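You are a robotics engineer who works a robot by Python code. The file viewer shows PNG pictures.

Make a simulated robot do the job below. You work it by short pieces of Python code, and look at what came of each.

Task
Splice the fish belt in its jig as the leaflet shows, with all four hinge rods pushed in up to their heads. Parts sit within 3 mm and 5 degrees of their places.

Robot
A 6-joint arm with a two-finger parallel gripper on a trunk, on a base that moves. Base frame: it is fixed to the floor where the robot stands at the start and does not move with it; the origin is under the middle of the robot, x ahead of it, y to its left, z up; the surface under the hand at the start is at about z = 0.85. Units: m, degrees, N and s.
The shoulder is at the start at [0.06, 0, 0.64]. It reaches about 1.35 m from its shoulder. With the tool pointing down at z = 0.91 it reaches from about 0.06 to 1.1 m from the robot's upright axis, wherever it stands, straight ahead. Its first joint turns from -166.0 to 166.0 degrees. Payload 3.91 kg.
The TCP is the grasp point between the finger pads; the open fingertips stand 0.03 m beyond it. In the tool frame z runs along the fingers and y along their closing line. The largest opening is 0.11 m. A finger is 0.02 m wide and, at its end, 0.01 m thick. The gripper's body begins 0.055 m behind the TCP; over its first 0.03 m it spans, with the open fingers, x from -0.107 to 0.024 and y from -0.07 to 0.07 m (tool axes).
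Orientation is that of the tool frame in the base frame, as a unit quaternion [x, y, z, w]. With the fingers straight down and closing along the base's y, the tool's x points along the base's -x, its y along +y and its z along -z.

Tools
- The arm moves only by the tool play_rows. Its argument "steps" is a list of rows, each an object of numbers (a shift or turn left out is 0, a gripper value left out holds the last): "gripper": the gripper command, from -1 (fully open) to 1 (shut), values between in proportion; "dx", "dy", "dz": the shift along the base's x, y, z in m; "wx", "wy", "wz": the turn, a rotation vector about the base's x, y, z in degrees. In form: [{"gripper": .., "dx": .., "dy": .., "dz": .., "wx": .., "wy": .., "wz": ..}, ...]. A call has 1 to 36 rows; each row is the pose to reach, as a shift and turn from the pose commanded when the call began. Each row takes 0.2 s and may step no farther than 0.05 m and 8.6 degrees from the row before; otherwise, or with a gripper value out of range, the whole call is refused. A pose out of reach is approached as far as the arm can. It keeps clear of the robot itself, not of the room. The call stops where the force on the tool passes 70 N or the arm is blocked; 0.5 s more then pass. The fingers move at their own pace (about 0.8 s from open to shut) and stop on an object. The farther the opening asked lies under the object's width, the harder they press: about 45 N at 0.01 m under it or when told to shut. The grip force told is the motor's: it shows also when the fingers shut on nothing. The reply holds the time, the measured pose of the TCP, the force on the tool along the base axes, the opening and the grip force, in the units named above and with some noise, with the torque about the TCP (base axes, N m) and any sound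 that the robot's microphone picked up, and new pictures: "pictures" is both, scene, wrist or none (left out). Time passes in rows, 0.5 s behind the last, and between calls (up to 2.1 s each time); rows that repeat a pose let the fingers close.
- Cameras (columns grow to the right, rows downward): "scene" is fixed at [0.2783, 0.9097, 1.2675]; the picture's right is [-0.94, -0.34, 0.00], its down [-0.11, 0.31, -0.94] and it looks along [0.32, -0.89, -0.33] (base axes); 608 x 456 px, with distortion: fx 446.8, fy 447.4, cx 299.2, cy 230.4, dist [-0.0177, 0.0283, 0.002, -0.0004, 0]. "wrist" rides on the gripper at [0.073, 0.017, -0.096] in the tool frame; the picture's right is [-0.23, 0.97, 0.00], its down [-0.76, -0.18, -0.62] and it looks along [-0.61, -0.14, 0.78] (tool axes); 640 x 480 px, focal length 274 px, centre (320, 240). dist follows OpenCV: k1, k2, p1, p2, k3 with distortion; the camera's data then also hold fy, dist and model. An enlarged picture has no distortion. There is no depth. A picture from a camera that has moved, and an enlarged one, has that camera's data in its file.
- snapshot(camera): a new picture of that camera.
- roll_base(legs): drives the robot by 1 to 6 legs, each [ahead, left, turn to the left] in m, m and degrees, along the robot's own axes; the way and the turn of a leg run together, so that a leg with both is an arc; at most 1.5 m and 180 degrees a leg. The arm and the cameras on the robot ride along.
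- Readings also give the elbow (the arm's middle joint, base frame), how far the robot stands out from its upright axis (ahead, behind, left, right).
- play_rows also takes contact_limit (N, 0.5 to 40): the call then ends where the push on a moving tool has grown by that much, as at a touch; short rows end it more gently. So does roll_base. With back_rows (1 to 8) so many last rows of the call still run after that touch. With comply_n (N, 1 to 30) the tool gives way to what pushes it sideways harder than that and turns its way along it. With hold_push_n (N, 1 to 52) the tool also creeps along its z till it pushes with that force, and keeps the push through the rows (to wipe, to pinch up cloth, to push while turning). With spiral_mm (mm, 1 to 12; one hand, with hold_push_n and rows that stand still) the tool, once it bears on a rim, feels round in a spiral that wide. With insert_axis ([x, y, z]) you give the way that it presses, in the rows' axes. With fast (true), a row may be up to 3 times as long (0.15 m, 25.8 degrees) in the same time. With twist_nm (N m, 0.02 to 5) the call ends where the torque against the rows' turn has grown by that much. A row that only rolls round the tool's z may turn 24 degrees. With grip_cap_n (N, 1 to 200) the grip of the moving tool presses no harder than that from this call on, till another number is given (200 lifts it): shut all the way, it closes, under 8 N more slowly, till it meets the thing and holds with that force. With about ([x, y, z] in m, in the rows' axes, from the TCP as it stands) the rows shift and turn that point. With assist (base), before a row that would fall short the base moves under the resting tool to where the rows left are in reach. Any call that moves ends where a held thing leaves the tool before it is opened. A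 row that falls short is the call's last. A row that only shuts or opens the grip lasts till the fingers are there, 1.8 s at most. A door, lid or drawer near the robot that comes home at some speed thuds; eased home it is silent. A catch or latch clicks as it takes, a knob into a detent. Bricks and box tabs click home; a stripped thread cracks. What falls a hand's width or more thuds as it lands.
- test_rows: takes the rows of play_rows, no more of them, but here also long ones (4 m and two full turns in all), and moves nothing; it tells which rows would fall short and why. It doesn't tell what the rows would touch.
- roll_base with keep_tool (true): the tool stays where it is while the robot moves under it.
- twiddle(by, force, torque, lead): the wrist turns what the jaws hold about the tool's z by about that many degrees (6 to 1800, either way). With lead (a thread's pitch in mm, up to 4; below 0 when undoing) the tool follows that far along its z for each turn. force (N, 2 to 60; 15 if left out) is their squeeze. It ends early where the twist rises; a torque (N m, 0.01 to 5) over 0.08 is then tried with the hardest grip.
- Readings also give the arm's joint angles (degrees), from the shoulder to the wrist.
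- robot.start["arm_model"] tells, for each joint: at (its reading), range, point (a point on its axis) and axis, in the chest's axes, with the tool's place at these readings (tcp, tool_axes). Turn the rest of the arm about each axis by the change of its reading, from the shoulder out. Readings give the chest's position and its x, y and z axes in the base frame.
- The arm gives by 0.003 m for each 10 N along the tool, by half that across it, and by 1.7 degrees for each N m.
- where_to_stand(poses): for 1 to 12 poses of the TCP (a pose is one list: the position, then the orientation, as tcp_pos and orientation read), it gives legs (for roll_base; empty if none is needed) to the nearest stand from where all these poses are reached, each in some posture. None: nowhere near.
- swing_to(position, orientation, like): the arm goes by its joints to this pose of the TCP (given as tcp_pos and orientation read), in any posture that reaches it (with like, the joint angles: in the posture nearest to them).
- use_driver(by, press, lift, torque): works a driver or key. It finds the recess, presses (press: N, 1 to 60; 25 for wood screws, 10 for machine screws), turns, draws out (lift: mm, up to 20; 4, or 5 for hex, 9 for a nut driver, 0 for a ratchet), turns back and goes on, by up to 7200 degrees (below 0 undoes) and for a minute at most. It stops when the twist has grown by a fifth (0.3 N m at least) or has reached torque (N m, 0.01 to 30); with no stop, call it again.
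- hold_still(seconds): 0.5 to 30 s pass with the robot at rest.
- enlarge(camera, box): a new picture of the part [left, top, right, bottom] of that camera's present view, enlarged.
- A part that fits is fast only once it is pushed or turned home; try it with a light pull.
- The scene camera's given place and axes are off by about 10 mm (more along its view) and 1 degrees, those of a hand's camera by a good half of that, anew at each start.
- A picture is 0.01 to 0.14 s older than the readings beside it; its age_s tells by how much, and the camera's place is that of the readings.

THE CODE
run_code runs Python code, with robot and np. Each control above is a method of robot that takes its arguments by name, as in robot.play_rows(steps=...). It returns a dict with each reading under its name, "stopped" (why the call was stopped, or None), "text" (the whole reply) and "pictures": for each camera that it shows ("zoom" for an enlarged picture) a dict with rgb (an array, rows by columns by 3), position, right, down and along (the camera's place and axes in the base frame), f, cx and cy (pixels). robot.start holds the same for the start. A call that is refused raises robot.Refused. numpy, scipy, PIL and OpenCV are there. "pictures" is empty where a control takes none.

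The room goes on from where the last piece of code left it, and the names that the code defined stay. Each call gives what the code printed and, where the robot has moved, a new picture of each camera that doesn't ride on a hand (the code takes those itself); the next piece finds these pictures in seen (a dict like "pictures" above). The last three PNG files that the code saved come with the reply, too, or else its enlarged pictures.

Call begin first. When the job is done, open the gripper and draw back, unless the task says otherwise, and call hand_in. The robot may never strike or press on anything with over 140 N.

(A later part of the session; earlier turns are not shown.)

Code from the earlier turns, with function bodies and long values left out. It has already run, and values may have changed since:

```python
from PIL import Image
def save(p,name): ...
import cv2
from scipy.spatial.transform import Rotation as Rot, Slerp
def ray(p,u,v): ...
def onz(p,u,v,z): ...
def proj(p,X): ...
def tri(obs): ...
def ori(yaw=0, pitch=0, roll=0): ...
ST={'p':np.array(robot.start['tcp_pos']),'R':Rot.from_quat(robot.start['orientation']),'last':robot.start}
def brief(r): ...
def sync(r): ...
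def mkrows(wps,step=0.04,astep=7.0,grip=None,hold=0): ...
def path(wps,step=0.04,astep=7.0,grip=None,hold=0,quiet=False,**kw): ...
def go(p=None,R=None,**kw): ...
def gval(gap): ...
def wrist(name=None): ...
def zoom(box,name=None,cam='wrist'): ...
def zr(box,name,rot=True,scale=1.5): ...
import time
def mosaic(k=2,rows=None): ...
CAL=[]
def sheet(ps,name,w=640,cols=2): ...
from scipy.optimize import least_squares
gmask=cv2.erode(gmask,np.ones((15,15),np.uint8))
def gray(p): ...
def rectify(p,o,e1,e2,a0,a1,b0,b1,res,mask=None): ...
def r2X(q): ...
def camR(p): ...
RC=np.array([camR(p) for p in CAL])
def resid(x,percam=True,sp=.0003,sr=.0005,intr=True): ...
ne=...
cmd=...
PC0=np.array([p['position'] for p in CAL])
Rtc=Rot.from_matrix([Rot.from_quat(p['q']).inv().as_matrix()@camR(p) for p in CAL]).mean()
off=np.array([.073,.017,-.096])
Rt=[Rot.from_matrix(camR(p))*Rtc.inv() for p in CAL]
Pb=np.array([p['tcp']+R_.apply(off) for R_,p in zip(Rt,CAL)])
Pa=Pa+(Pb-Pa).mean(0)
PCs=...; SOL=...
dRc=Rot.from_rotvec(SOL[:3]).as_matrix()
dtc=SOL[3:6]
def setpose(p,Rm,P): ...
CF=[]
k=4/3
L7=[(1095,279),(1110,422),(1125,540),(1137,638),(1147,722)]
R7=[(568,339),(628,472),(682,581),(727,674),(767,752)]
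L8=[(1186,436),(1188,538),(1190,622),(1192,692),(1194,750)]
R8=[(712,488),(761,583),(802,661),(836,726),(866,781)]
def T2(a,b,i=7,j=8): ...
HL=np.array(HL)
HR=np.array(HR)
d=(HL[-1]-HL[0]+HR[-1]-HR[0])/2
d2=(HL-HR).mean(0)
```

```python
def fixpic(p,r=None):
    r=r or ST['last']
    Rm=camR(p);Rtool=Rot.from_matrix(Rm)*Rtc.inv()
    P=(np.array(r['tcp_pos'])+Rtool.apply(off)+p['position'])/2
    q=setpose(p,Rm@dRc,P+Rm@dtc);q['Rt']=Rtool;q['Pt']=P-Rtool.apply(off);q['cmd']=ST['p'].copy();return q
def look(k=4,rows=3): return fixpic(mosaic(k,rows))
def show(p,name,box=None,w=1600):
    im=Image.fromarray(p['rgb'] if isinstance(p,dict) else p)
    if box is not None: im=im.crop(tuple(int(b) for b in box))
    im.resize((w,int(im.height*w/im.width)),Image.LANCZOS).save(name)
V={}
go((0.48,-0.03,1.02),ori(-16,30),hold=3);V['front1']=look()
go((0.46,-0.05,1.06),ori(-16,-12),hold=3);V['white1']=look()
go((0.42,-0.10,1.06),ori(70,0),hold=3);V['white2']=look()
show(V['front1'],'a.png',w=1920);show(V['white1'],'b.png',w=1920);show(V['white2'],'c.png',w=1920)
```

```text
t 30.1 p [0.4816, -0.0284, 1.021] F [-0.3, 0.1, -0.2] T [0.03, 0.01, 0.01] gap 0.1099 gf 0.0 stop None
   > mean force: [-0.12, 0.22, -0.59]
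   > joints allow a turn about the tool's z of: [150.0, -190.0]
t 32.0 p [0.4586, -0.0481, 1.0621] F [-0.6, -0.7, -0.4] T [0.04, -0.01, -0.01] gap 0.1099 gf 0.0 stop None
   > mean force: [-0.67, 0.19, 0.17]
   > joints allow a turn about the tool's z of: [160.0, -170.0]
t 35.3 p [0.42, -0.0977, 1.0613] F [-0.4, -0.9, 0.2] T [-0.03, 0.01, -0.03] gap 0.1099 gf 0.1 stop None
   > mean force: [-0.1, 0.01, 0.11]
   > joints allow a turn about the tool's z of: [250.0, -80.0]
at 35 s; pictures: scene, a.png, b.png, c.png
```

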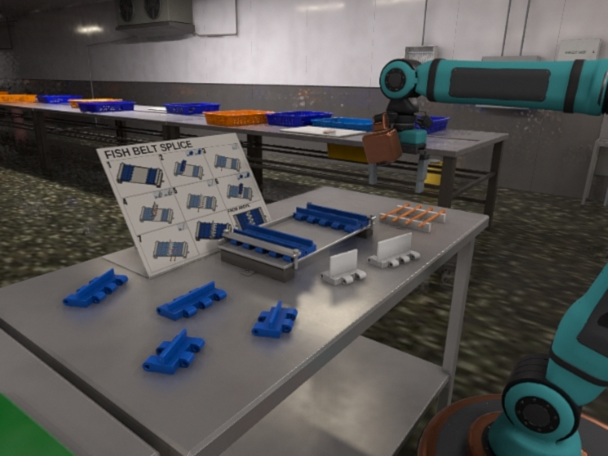

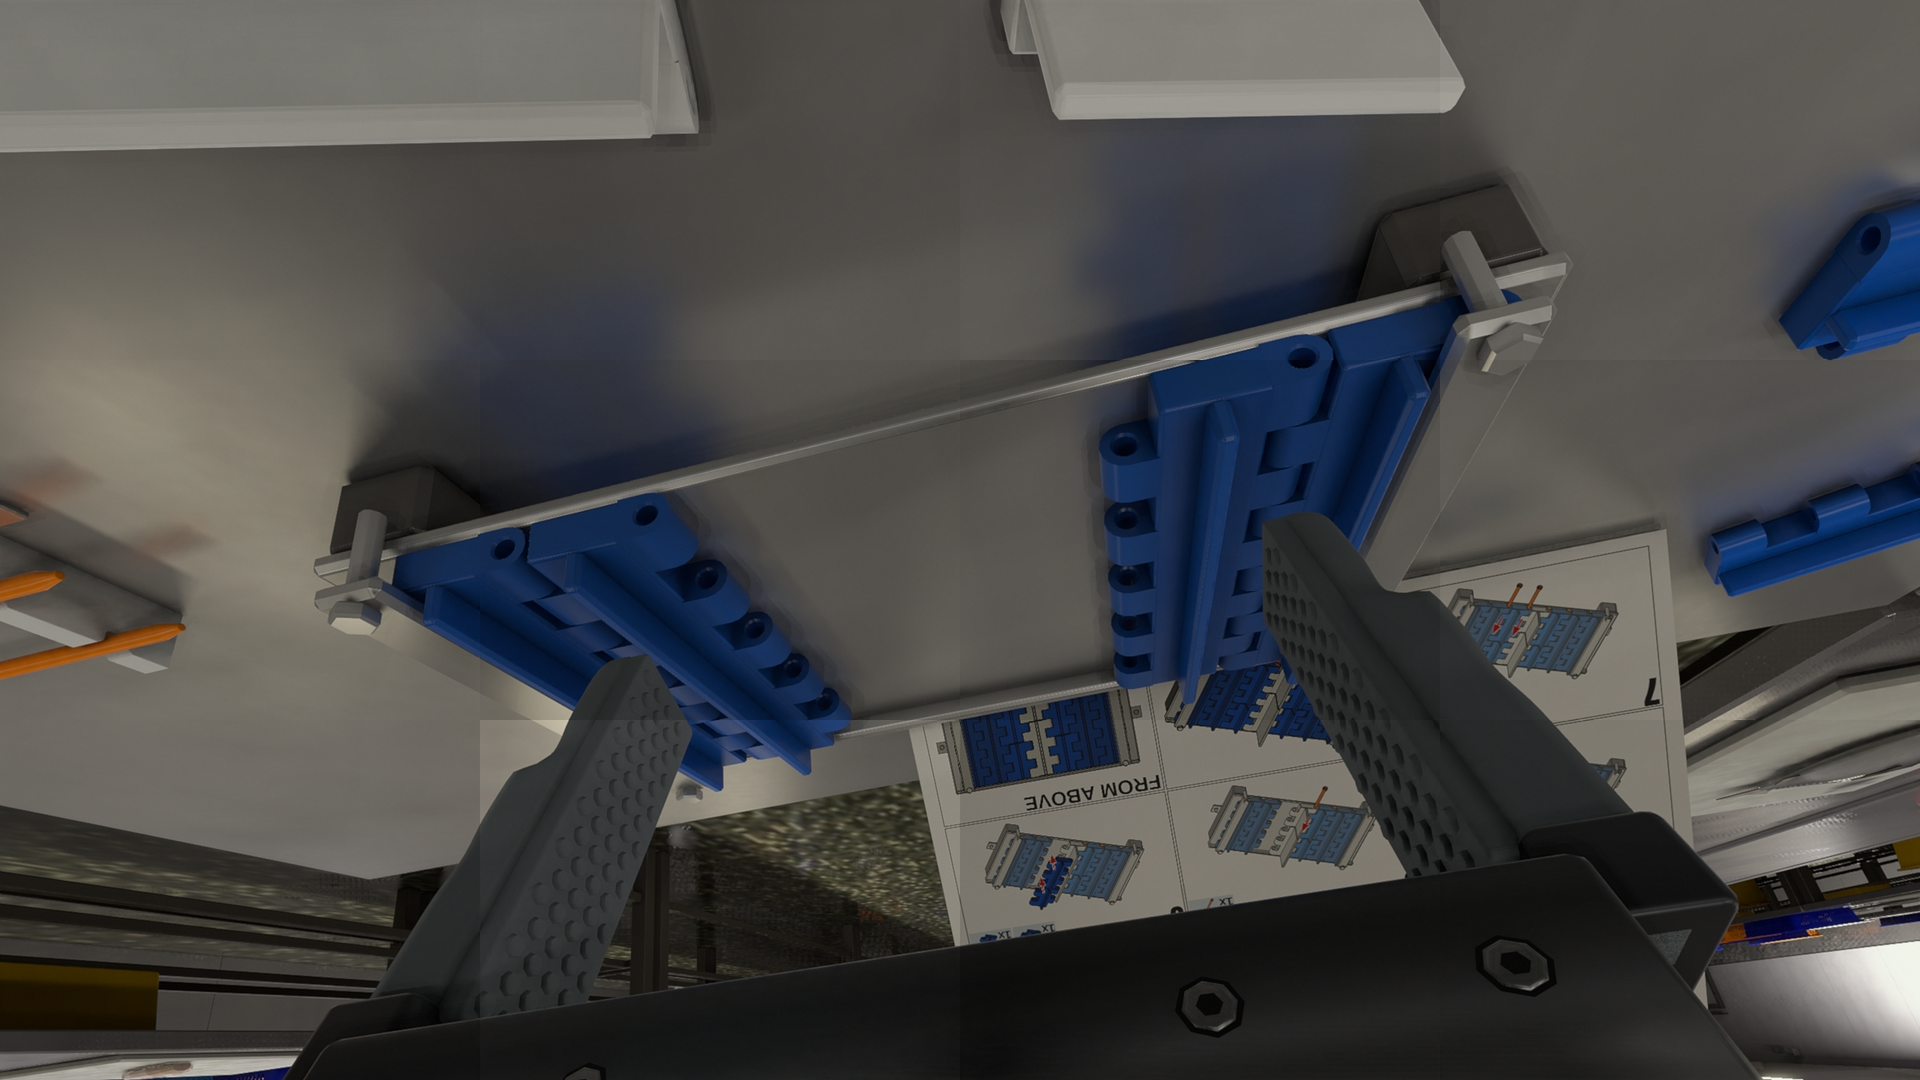

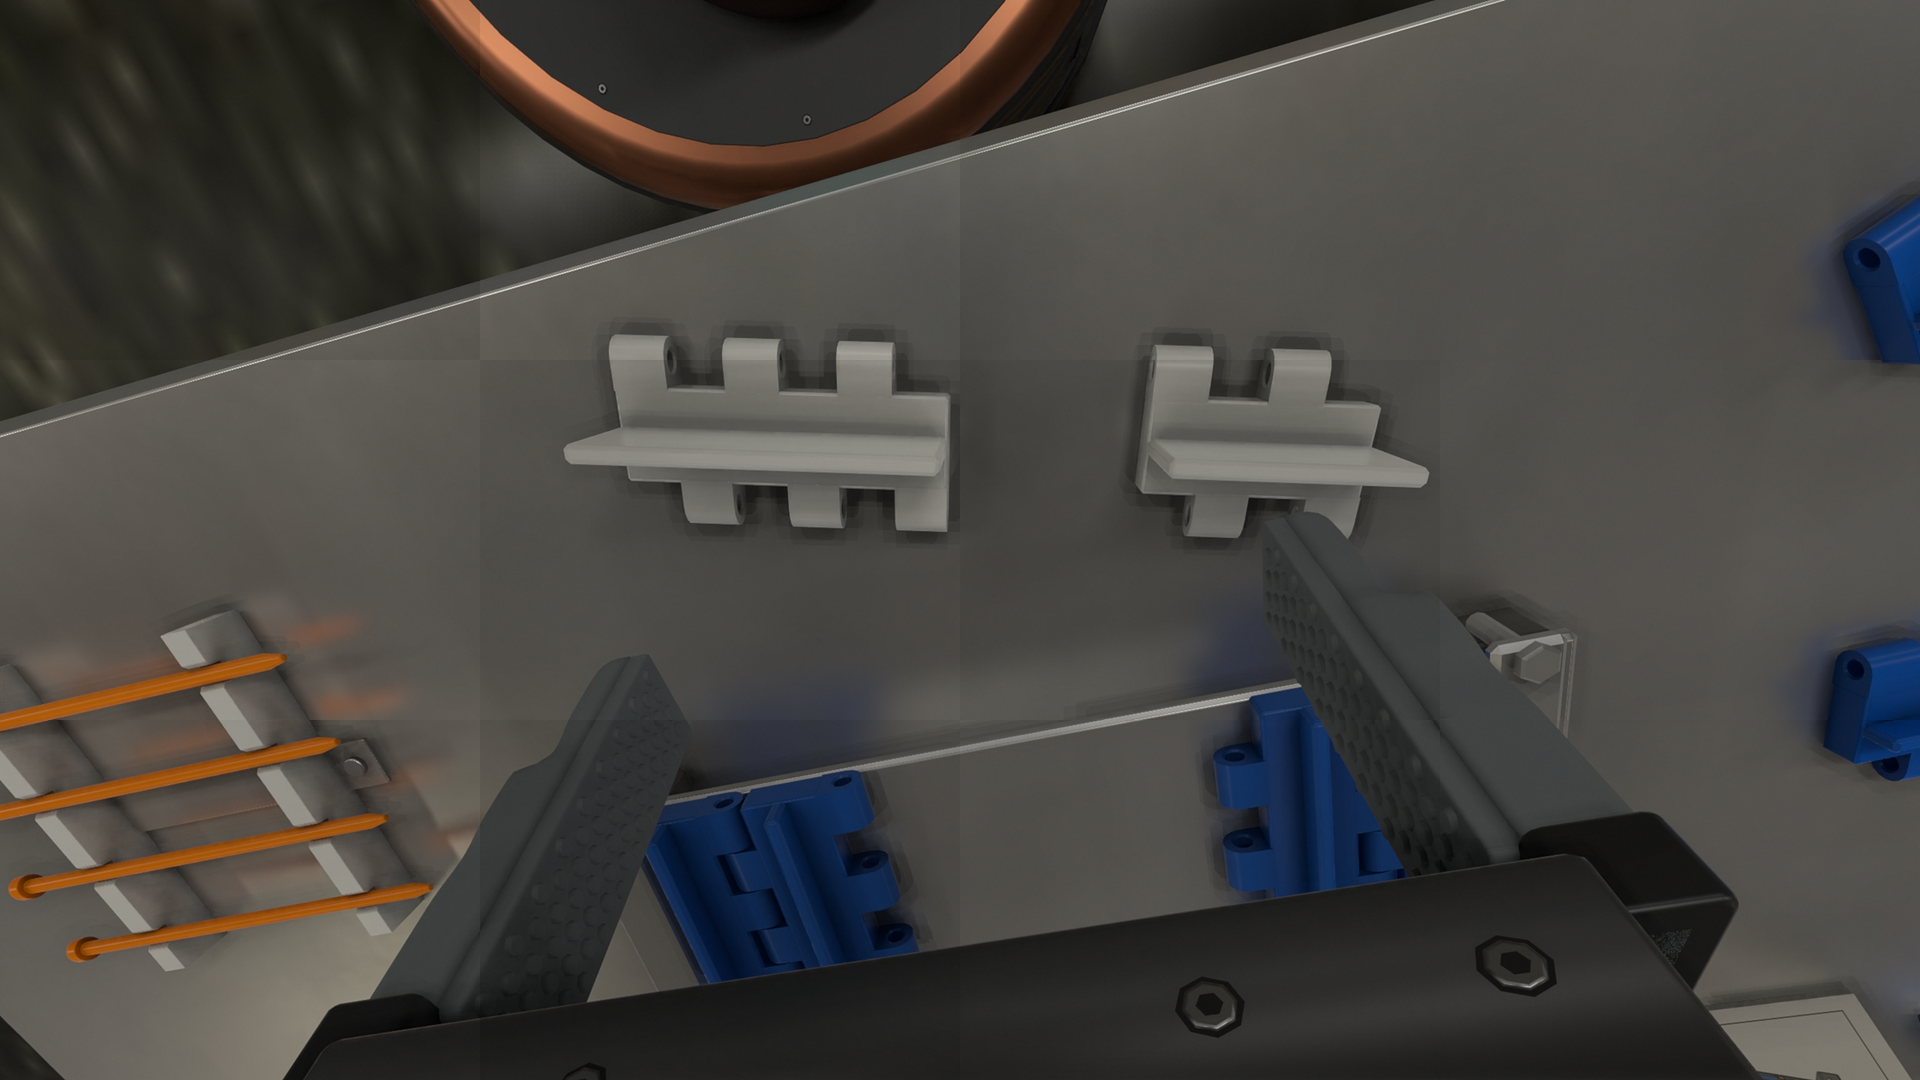

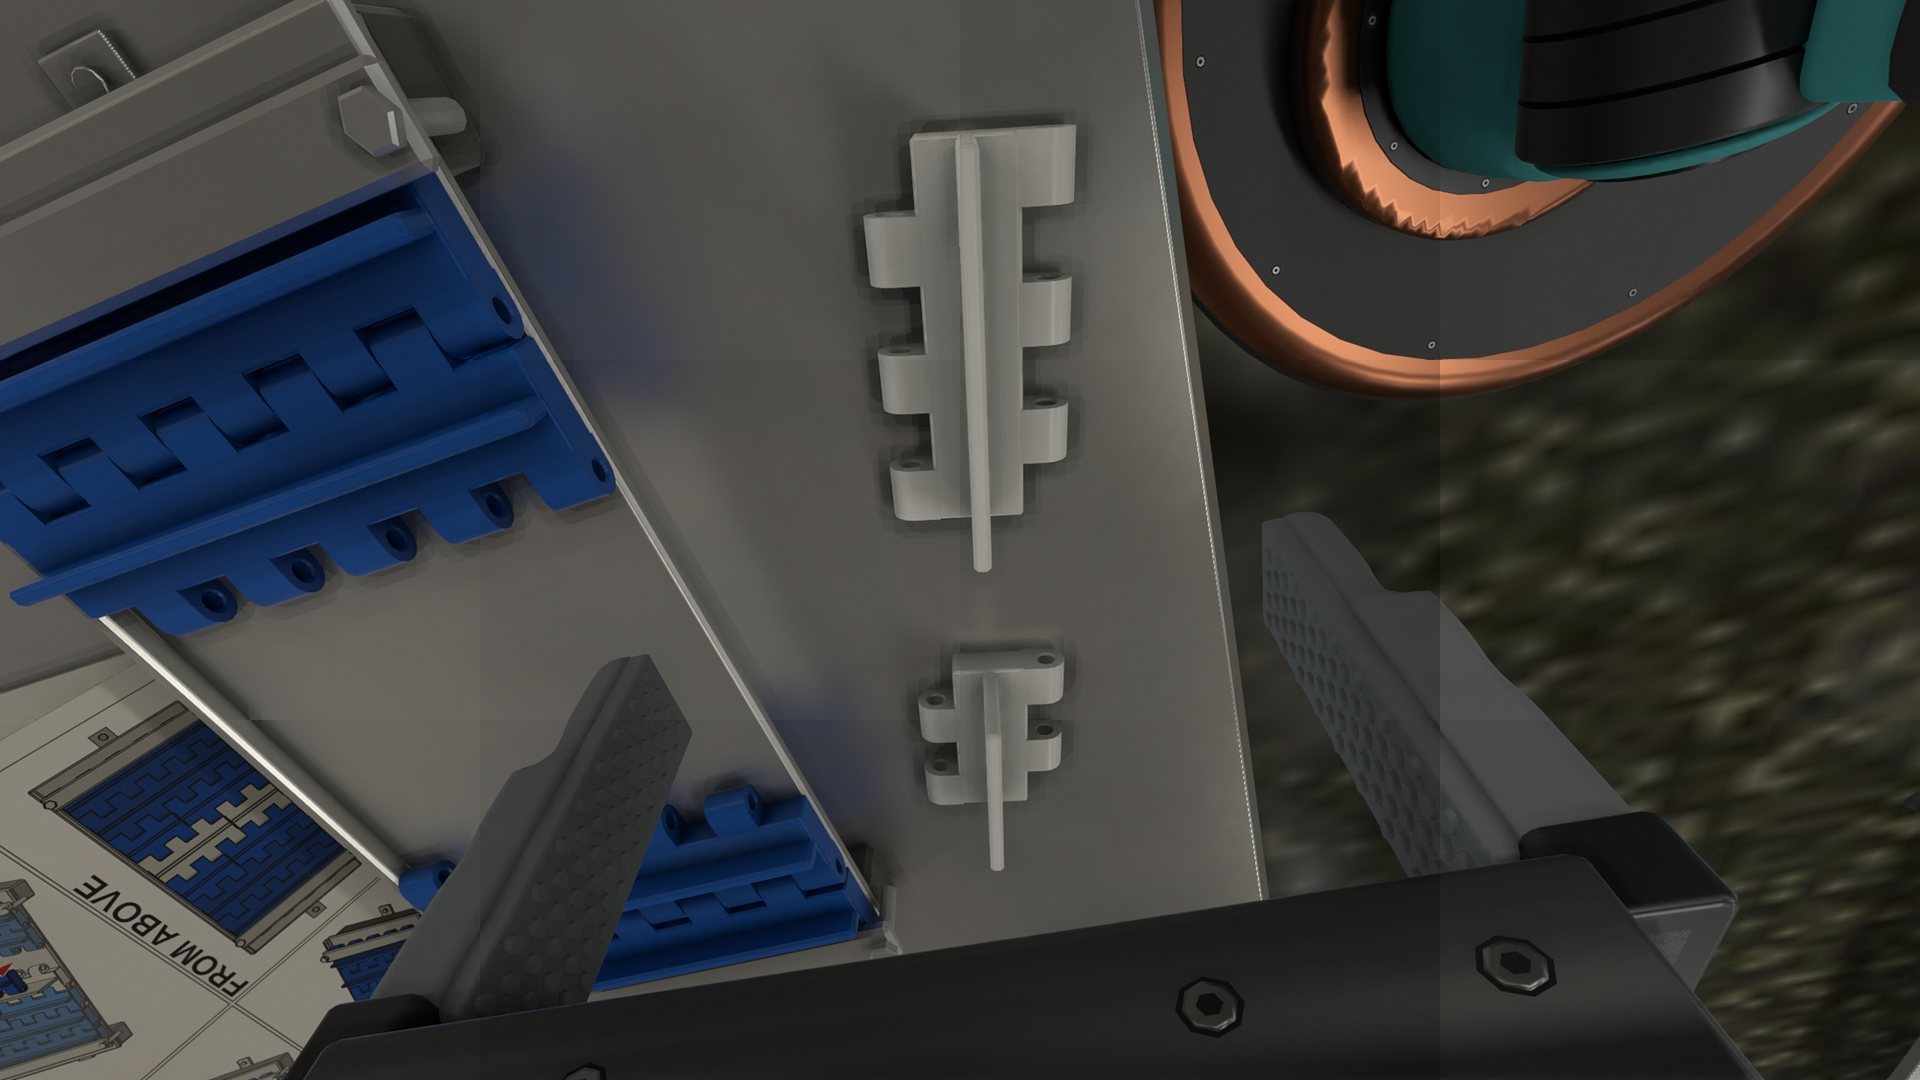

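```python
from PIL import ImageDraw
JY=-16.15
def frame(yaw): 
    a=np.radians(yaw);return np.array([np.cos(a),np.sin(a),0]),np.array([-np.sin(a),np.cos(a),0]),np.array([0,0,1.])
U,Vv,Z=frame(JY)
JO=HL.mean(0)-U*(0.021+0.08);JO[2]=0.897;print(JO)
def J(u,v,w=0): return JO+u*U+v*Vv+w*Z
def toJ(X): return (np.asarray(X)-JO)@np.stack([U,Vv,Z],1)
print(toJ(HL)*1000);print(toJ(HR)*1000)
def grid(im,a0,b0,res,stepmm=10,sa=1,sb=1,gain=1.0,lines=True):
    im=Image.fromarray(np.clip(255*((im/255.)**0.6)*gain,0,255).astype(np.uint8));d=ImageDraw.Draw(im,'RGBA')
    st=stepmm/1000
    for a in np.arange(np.ceil(a0/st)*st,a0+im.width*res,st):
        x=(a-a0)/res;d.line([(x,0),(x,im.height if lines else 8)],fill=(255,255,0,70));d.text((x+2,2),'%d'%round(sa*a*1000),fill=(255,255,0,255))
    for b in np.arange(np.ceil(b0/st)*st,b0+im.height*res,st):
        y=(b-b0)/res;d.line([(0,y),(im.width if lines else 8,y)],fill=(255,255,0,70));d.text((2,y+2),'%d'%round(sb*b*1000),fill=(255,255,0,255))
    return im
def vstack(ims):
    o=Image.new('RGB',(max(i.width for i in ims),sum(i.height for i in ims)));y=0
    for i in ims:o.paste(i,(0,y));y+=i.height
    return o
def hstack(ims):
    o=Image.new('RGB',(sum(i.width for i in ims),max(i.height for i in ims)));x=0
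    for i in ims:o.paste(i,(x,0));x+=i.width
    return o
def frontview(p,u=0,v0=.08,v1=-.23,w0=.03,w1=-.02,res=.00016,**kw):
    return grid(rectify(p,J(u,0,0),-Vv,-Z,-v0,-v1,-w0,-w1,res),-v0,-w0,res,sa=-1,sb=-1,**kw)
def topview(p,w=.008,v0=.08,v1=-.23,u0=.215,u1=-.015,res=.00018,**kw):
    return grid(rectify(p,J(0,0,w),-Vv,-U,-v0,-v1,-u0,-u1,res),-v0,-u0,res,sa=-1,sb=-1,**kw)
vstack([frontview(V['front1']),frontview(CF[8]),frontview(V['front1'],.021),frontview(CF[8],.021)]).save('a.png')
topview(CF[9]).save('b.png')
```

```text
[ 0.5679 -0.0008  0.897 ]
[[ 20.4033   0.2676   1.0644]
 [ 60.515   -0.1394   0.5655]
 [101.2322  -0.0334  -0.066 ]
 [140.7883  -0.1577   0.6747]
 [182.0612   0.0629  -0.6215]]
[[   1.4677 -150.7287   -2.0277]
 [  41.3138 -151.3293   -0.9855]
 [  80.9522 -151.0723   -0.1822]
 [ 121.0725 -151.3573   -0.0649]
 [ 159.877  -150.4394    1.1082]]
at 35 s; pictures: a.png, b.png
```

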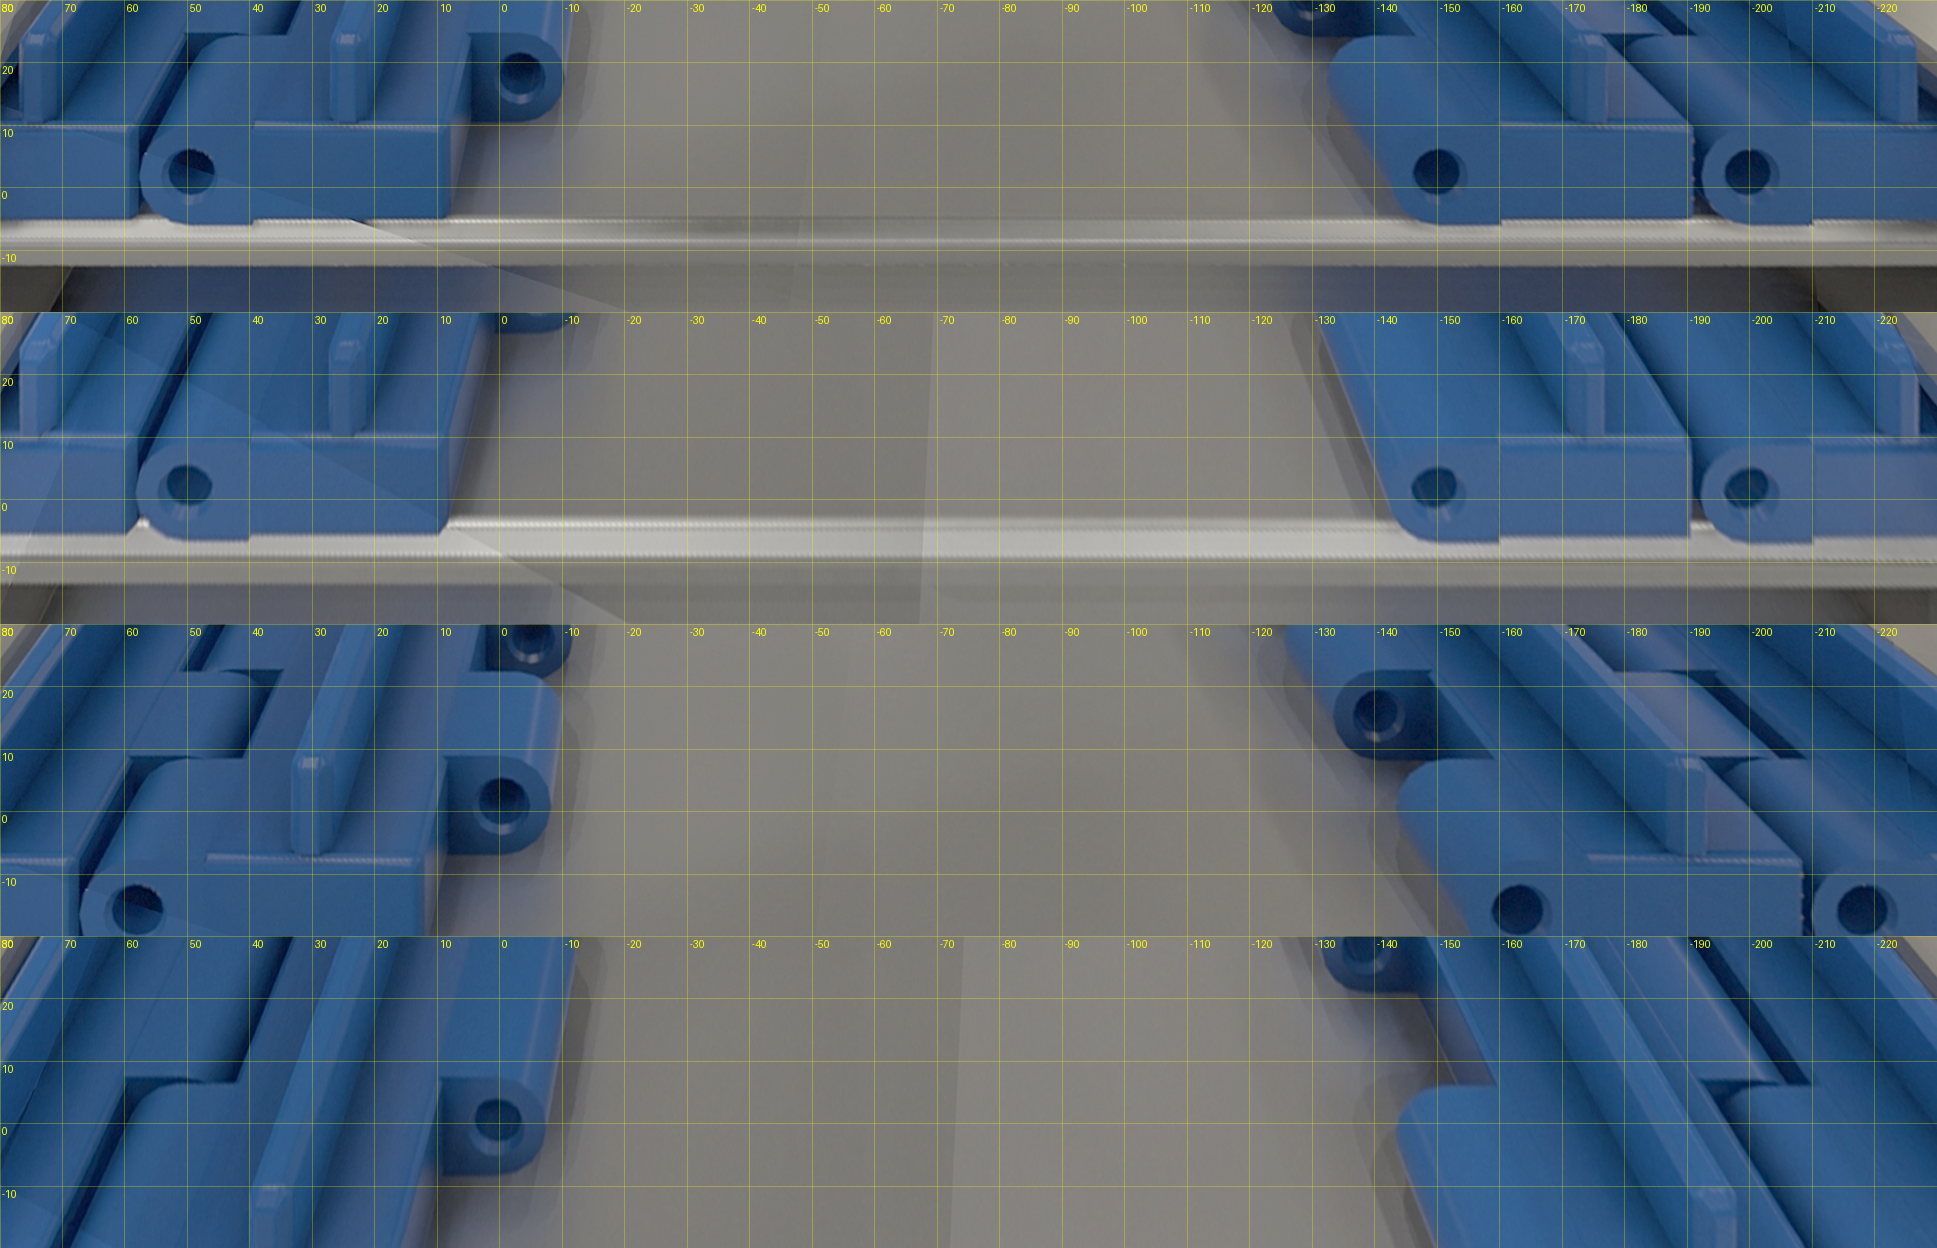

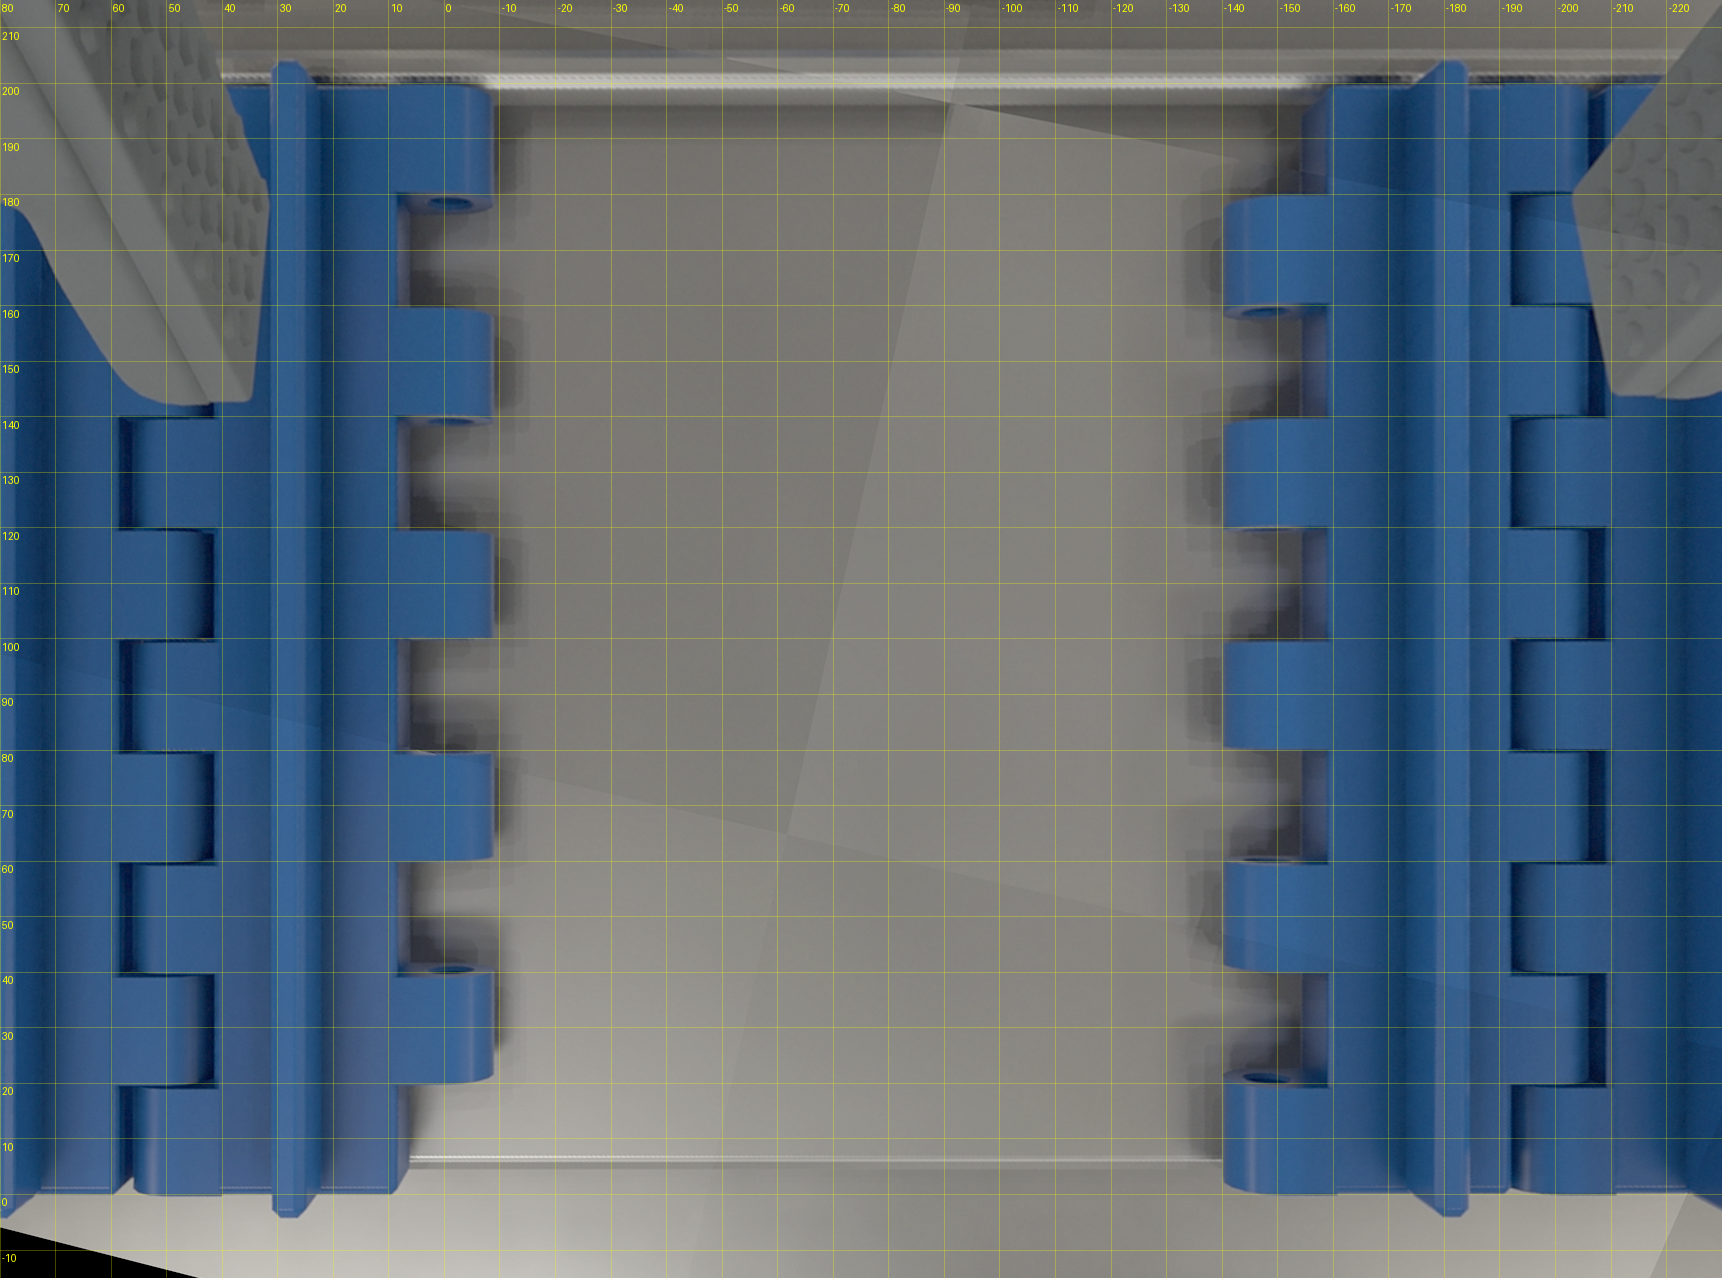

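```python
from scipy.spatial import ConvexHull
from scipy.ndimage import map_coordinates,gaussian_filter1d
def box(x0,x1,y0,y1,z0,z1,c=0):
    if c==0: return np.array([[x,y,z] for x in(x0,x1) for y in(y0,y1) for z in(z0,z1)])
    o=[]
    for sx,x in((1,x0),(-1,x1)):
        for sy,y in((1,y0),(-1,y1)):
            for sz,z in((1,z0),(-1,z1)):
                o+=[[x,y+sy*c,z+sz*c],[x+sx*c,y,z+sz*c],[x+sx*c,y+sy*c,z]]
    return np.array(o)
DIM=dict(g=.3,r=8.,hb=16.,top=22.,rt=3.,re=1.3,wtop=58.,wt=3.,c=1.0)
def module(n,white=False,D=None):
    D=D or DIM;L=40*n;g=D['g'];r=D['r']
    P=[box(-L/2+g,L/2-g,-D['hb'],D['hb'],-7,r,.6)]
    t=D['wt'] if white else D['rt']
    P.append(box(-L/2+D['re'],L/2-D['re'],-t,t,4,D['wtop'] if white else D['top'],D['c']))
    an=np.radians(np.linspace(-90,90,17));prof=np.r_[np.c_[25+r*np.cos(an),r*np.sin(an)],[[15,r],[15,-r]]]
    for i in range(n):
        for s,x0 in((1,40*i),(-1,40*i+20)):
            P.append(np.array([[x-L/2,s*y,z] for x in(x0+g,x0+20-g) for y,z in prof]))
    return [p/1000 for p in P]
def place(P,pos,R): return [R.apply(p)+pos for p in P]
def Rz(a): return Rot.from_euler('z',a,degrees=True)
def silh(p,pieces,occ=(),spacing=7,internal=False):
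    hulls=[]
    for Pn in list(pieces)+list(occ):
        if ((Pn-p['position'])@p['along']).min()<.01: hulls.append(None);continue
        uv=proj(p,Pn);hulls.append((uv,ConvexHull(uv)))
    out=[]
    for k_,h in enumerate(hulls[:len(pieces)]):
        if h is None: continue
        uv,H=h
        for (a,b),eq in zip(H.simplices,H.equations):
            l=np.linalg.norm(uv[a]-uv[b]);m=int(l/spacing+np.random.rand())
            for t in (np.arange(m)+.5)/max(m,1):
                X=pieces[k_][a]*(1-t)+pieces[k_][b]*t
                out.append((k_,a,b,t,eq[0],eq[1],*proj(p,X)))
    if not out: return np.zeros((0,8))
    out=np.array(out);keep=np.ones(len(out),bool)
    for dd in (1.5,6):
        q=out[:,6:8]+out[:,4:6]*dd
        for h in hulls:
            if h is None: continue
            E=h[1].equations;keep&=~((q@E[:,:2].T+E[:,2]).max(1)<0)
    Hh,Ww=p['rgb'].shape[:2]
    keep&=(out[:,6]>12)&(out[:,6]<Ww-12)&(out[:,7]>12)&(out[:,7]<Hh-12)
    out=out[keep]
    if p.get('mask') is not None: out=out[p['mask'][out[:,7].astype(int),out[:,6].astype(int)]>0]
    return out
def feat(p,kind):
    key='f_'+kind
    if key not in p:
        im=p['rgb'].astype(np.float32)
        if kind=='blue': f=(im[...,2]-im[...,0])/(im.sum(2)+30)*200
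        elif kind=='orange': f=(im[...,0]-im[...,2])/(im.sum(2)+30)*200
        elif kind=='white': f=np.log(im[...,0]+im[...,1]+30)*100
        p[key]=cv2.GaussianBlur(f,(0,0),.8)
    return p[key]
def edges(p,S_,kind,rng,thr=2.0):
    f=feat(p,kind);s=np.arange(-rng-2,rng+2.01,.5)
    q=S_[:,None,6:8]+S_[:,None,4:6]*s[None,:,None];tn=S_[:,None,[5,4]]*[1,-1]
    prof=sum(map_coordinates(f,[(q+tn*o)[...,1]-.5,(q+tn*o)[...,0]-.5],order=1,mode='nearest') for o in(-1.5,0,1.5))/3
    g=-np.gradient(prof,.5,axis=1)
    if kind=='white': g=np.abs(g)
    g[:,:3]=0;g[:,-3:]=0
    i=(g*np.exp(-(s/(1.5*rng))**2)).argmax(1).clip(1,len(s)-2);n_=np.arange(len(i))
    a,b,c_=g[n_,i-1],g[n_,i],g[n_,i+1];den=a-2*b+c_
    d=s[i]+np.clip(np.where(den<-1e-6,.5*(a-c_)/np.minimum(den,-1e-6),0),-1,1)*.5
    return d,b>thr
def fit(model,x0,pics,kind,rngs=(25,12,6,4,3),occ=(),prior=None,verbose=True,thr=2.0):
    # model(x,i)-> pieces as seen in picture i
    x=np.array(x0,float);xp=x.copy()
    for rng in rngs:
        data=[]
        for i,p in enumerate(pics):
            Pn=model(x,i);S_=silh(p,Pn,occ(i) if callable(occ) else occ)
            if len(S_)==0: continue
            d,ok=edges(p,S_,kind,rng,thr);S_=S_[ok];d=d[ok]
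            st=np.cumsum([0]+[len(a) for a in Pn])[S_[:,0].astype(int)]
            data.append((i,p,(st+S_[:,1]).astype(int),(st+S_[:,2]).astype(int),S_[:,3:4],S_[:,4:6],S_[:,6:8]+S_[:,4:6]*d[:,None]))
        def f(x):
            o=[]
            for i,p,a,b,t,nn,q in data:
                A_=np.concatenate(model(x,i));o.append(((proj(p,A_[a]*(1-t)+A_[b]*t)-q)*nn).sum(1))
            if prior is not None: o.append((x-xp)/np.asarray(prior))
            return np.concatenate(o)
        s=least_squares(f,x,loss='cauchy',f_scale=max(.7,rng/5),diff_step=None,max_nfev=25,x_scale=1.0);x=s.x
    N=sum(len(d[2]) for d in data);e=s.fun[:N]
    if verbose: print('n',N,'median|e| px %.2f'%np.median(np.abs(e)),'inl %.2f'%np.mean(np.abs(e)<1.2))
    return x
def overlay(p,pieces,occ=(),pad=60,w=900,gamma=.7):
    S_=silh(p,pieces,occ,spacing=5);uv=S_[:,6:8]
    b=np.r_[np.maximum(uv.min(0)-pad,0),np.minimum(uv.max(0)+pad,p['rgb'].shape[1::-1])].astype(int)
    im=Image.fromarray((255*(p['rgb'][b[1]:b[3],b[0]:b[2]]/255.)**gamma).astype(np.uint8));k_=w/max(im.width,im.height)
    im=im.resize((int(im.width*k_),int(im.height*k_)),Image.LANCZOS);d=ImageDraw.Draw(im)
    for u,v in (uv-b[:2])*k_: d.ellipse([u-1,v-1,u+.5,v+.5],fill=(255,40,40))
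    return im
for p in CF+list(V.values()): p['mask']=gmask
JP=[CF[i] for i in (2,3,4,5,6,7,8,9,10)]
JO0=JO.copy()
def belt(o,yaw,D=None,gap=150,pitch=50):
    M=module(5,D=D);R=Rz(yaw);out=[]
    for v in (25,25+pitch,-gap-25,-gap-25-pitch): out+=place(M,o+R.apply([.1,v/1000,0]),R)
    return out
def jm(x,i):
    D=dict(DIM,g=x[4],r=x[5],hb=x[6],top=x[7],rt=x[8],re=x[9])
    return belt(JO0+x[:3]/1000,x[3],D,x[10])
def clampocc(): return [np.array([J(*(a/1000)) for a in box(-20,215,v0,v0+45,-10,14)]) for v0 in (80,-275)]
t=time.time()
x=fit(jm,[0,0,1,JY,.3,8,16,22,3,1.3,150],JP,'blue',rngs=(12,6,4,3),occ=clampocc());print(x,time.time()-t)
hstack([overlay(JP[5],jm(x,0),clampocc(),w=1800)]).save('a.png')
```

```text
n 3773 median|e| px 0.60 inl 0.76
[ -0.1829  -0.142    1.3328 -16.1209   0.2282   7.5248  16.2494  21.6198   2.7433   0.9217 149.9848] 15.229227066040039
at 35 s; pictures: a.png
```

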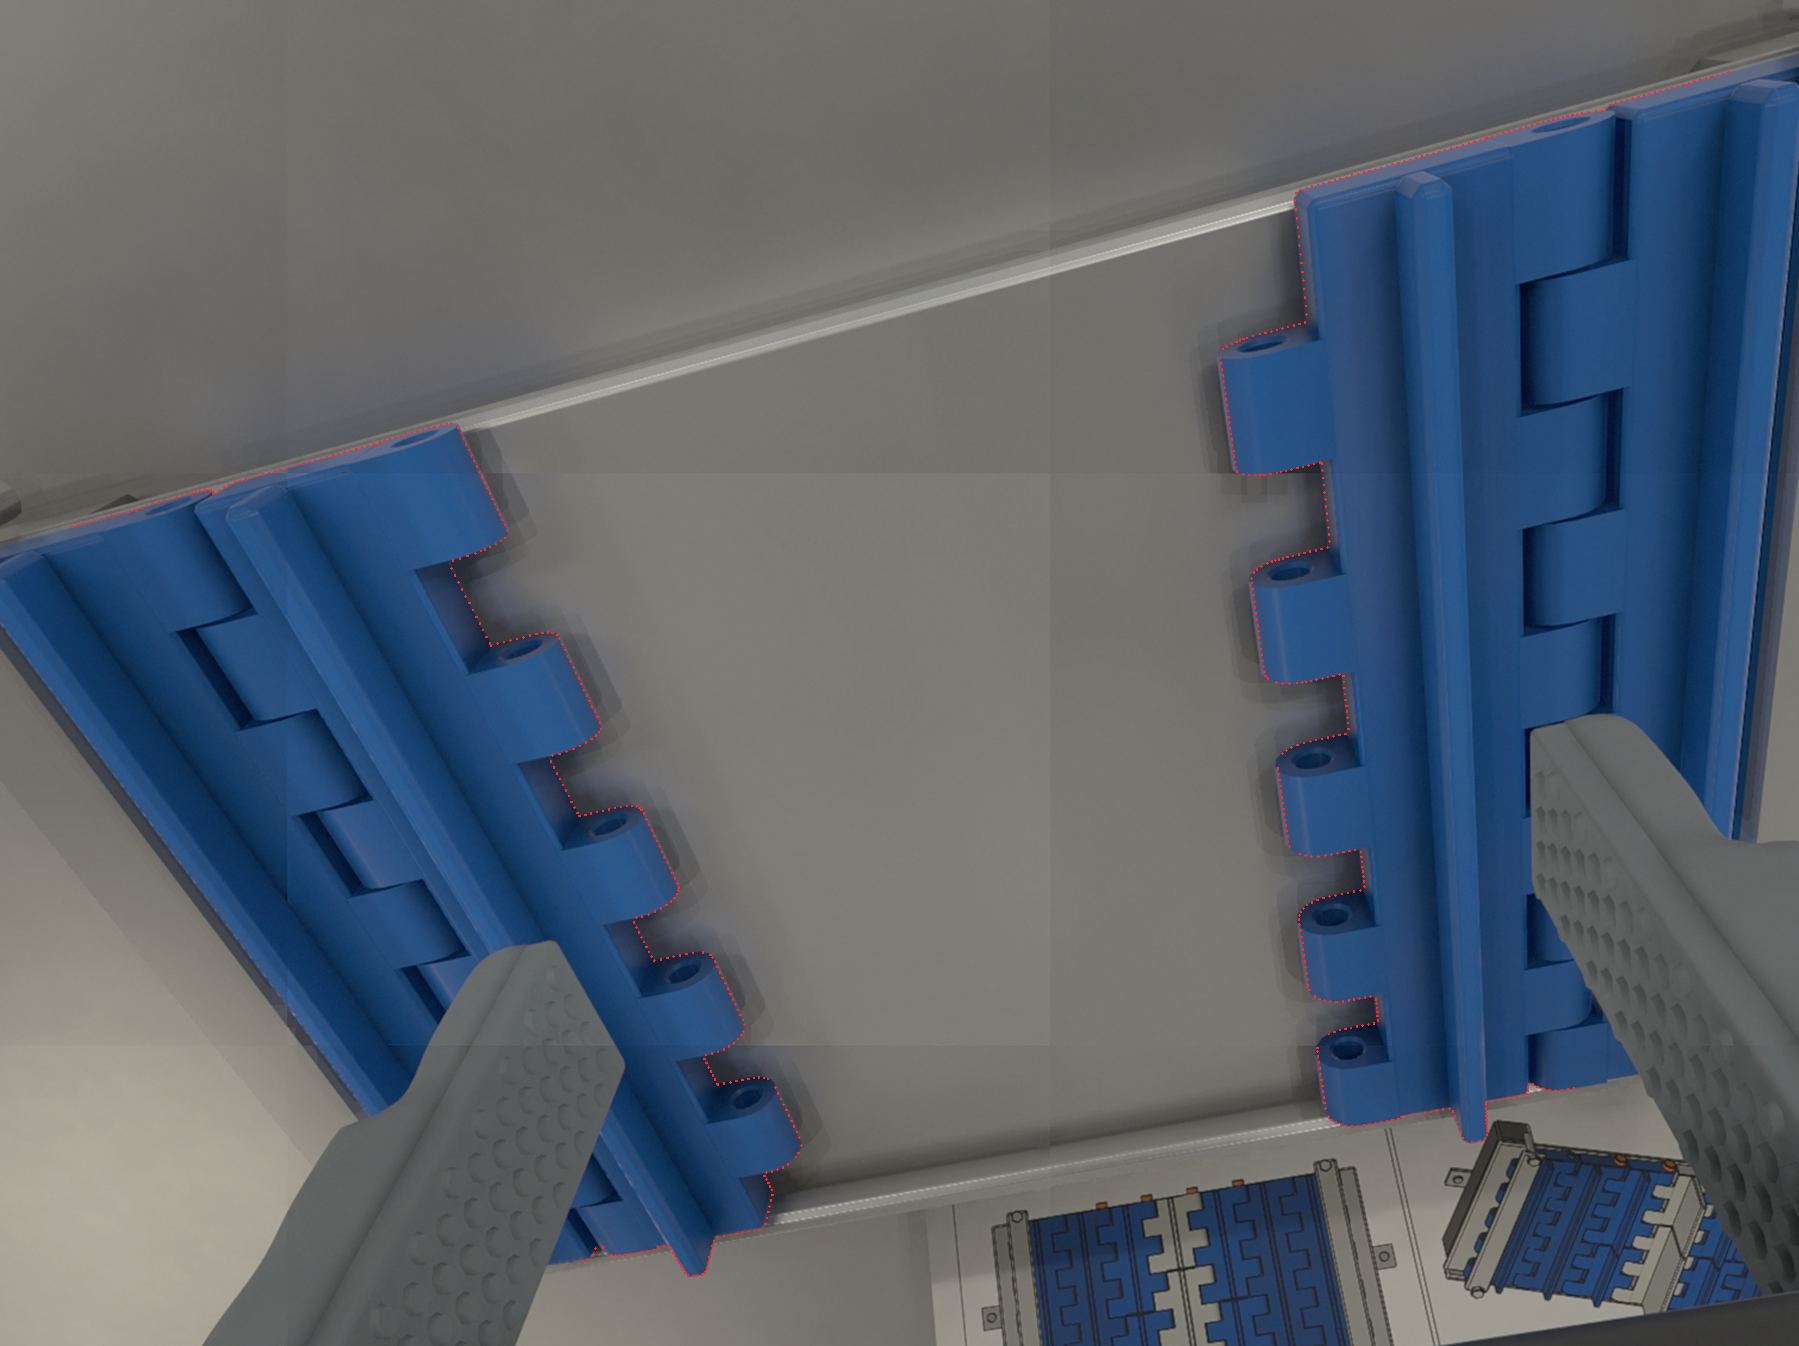

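```python
JO=JO0+x[:3]/1000;JY=x[3];U,Vv,Z=frame(JY);DIM.update(g=.25,r=7.7,hb=16.2,top=21.7,rt=2.8,re=1.0);print(JO,JY)
def look(k=4,rows=3,mask=True):
    p=fixpic(mosaic(k,rows))
    if mask and k==4 and rows==3: p['mask']=gmask
    return p
go((0.38,-0.47,1.06),ori(70,-5),hold=3);V['rods1']=look()
go((0.36,-0.44,1.06),ori(-16,-10),hold=3);V['rods2']=look()
go((0.55,0.1,1.10),ori(0,-10))
go((0.62,0.32,1.10),ori(0,-12),hold=3);V['blue1']=look()
show(V['rods1'],'a.png',w=1600);show(V['rods2'],'b.png',w=1600);show(V['blue1'],'c.png',w=1600)
```

```text
[ 0.5677 -0.001   0.8983] -16.12093702972803
t 38.0 p [0.3786, -0.4676, 1.0619] F [0.5, 0.2, 0.2] T [0.02, 0.02, 0.03] gap 0.1099 gf 0.0 stop None
   > mean force: [-0.09, -1.05, 0.19]
   > joints allow a turn about the tool's z of: [290.0, -40.0]
t 41.9 p [0.3599, -0.4391, 1.0601] F [0.2, -0.3, 0.0] T [0.0, 0.0, 0.0] gap 0.1099 gf 0.0 stop None
   > mean force: [-0.32, 0.05, -0.03]
   > joints allow a turn about the tool's z of: [210.0, -130.0]
t 46.2 p [0.5483, 0.1012, 1.0996] F [0.8, -0.2, 0.1] T [0.01, 0.03, 0.01] gap 0.1099 gf 0.0 stop None
   > joints allow a turn about the tool's z of: [150.0, -170.0]
t 48.7 p [0.619, 0.3241, 1.0997] F [0.3, 0.1, 0.0] T [0.04, 0.03, 0.0] gap 0.1099 gf 0.0 stop None
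   > mean force: [-0.22, 0.49, 0.01]
   > joints allow a turn about the tool's z of: [120.0, -180.0]
at 49 s; pictures: scene, a.png, b.png, c.png
```

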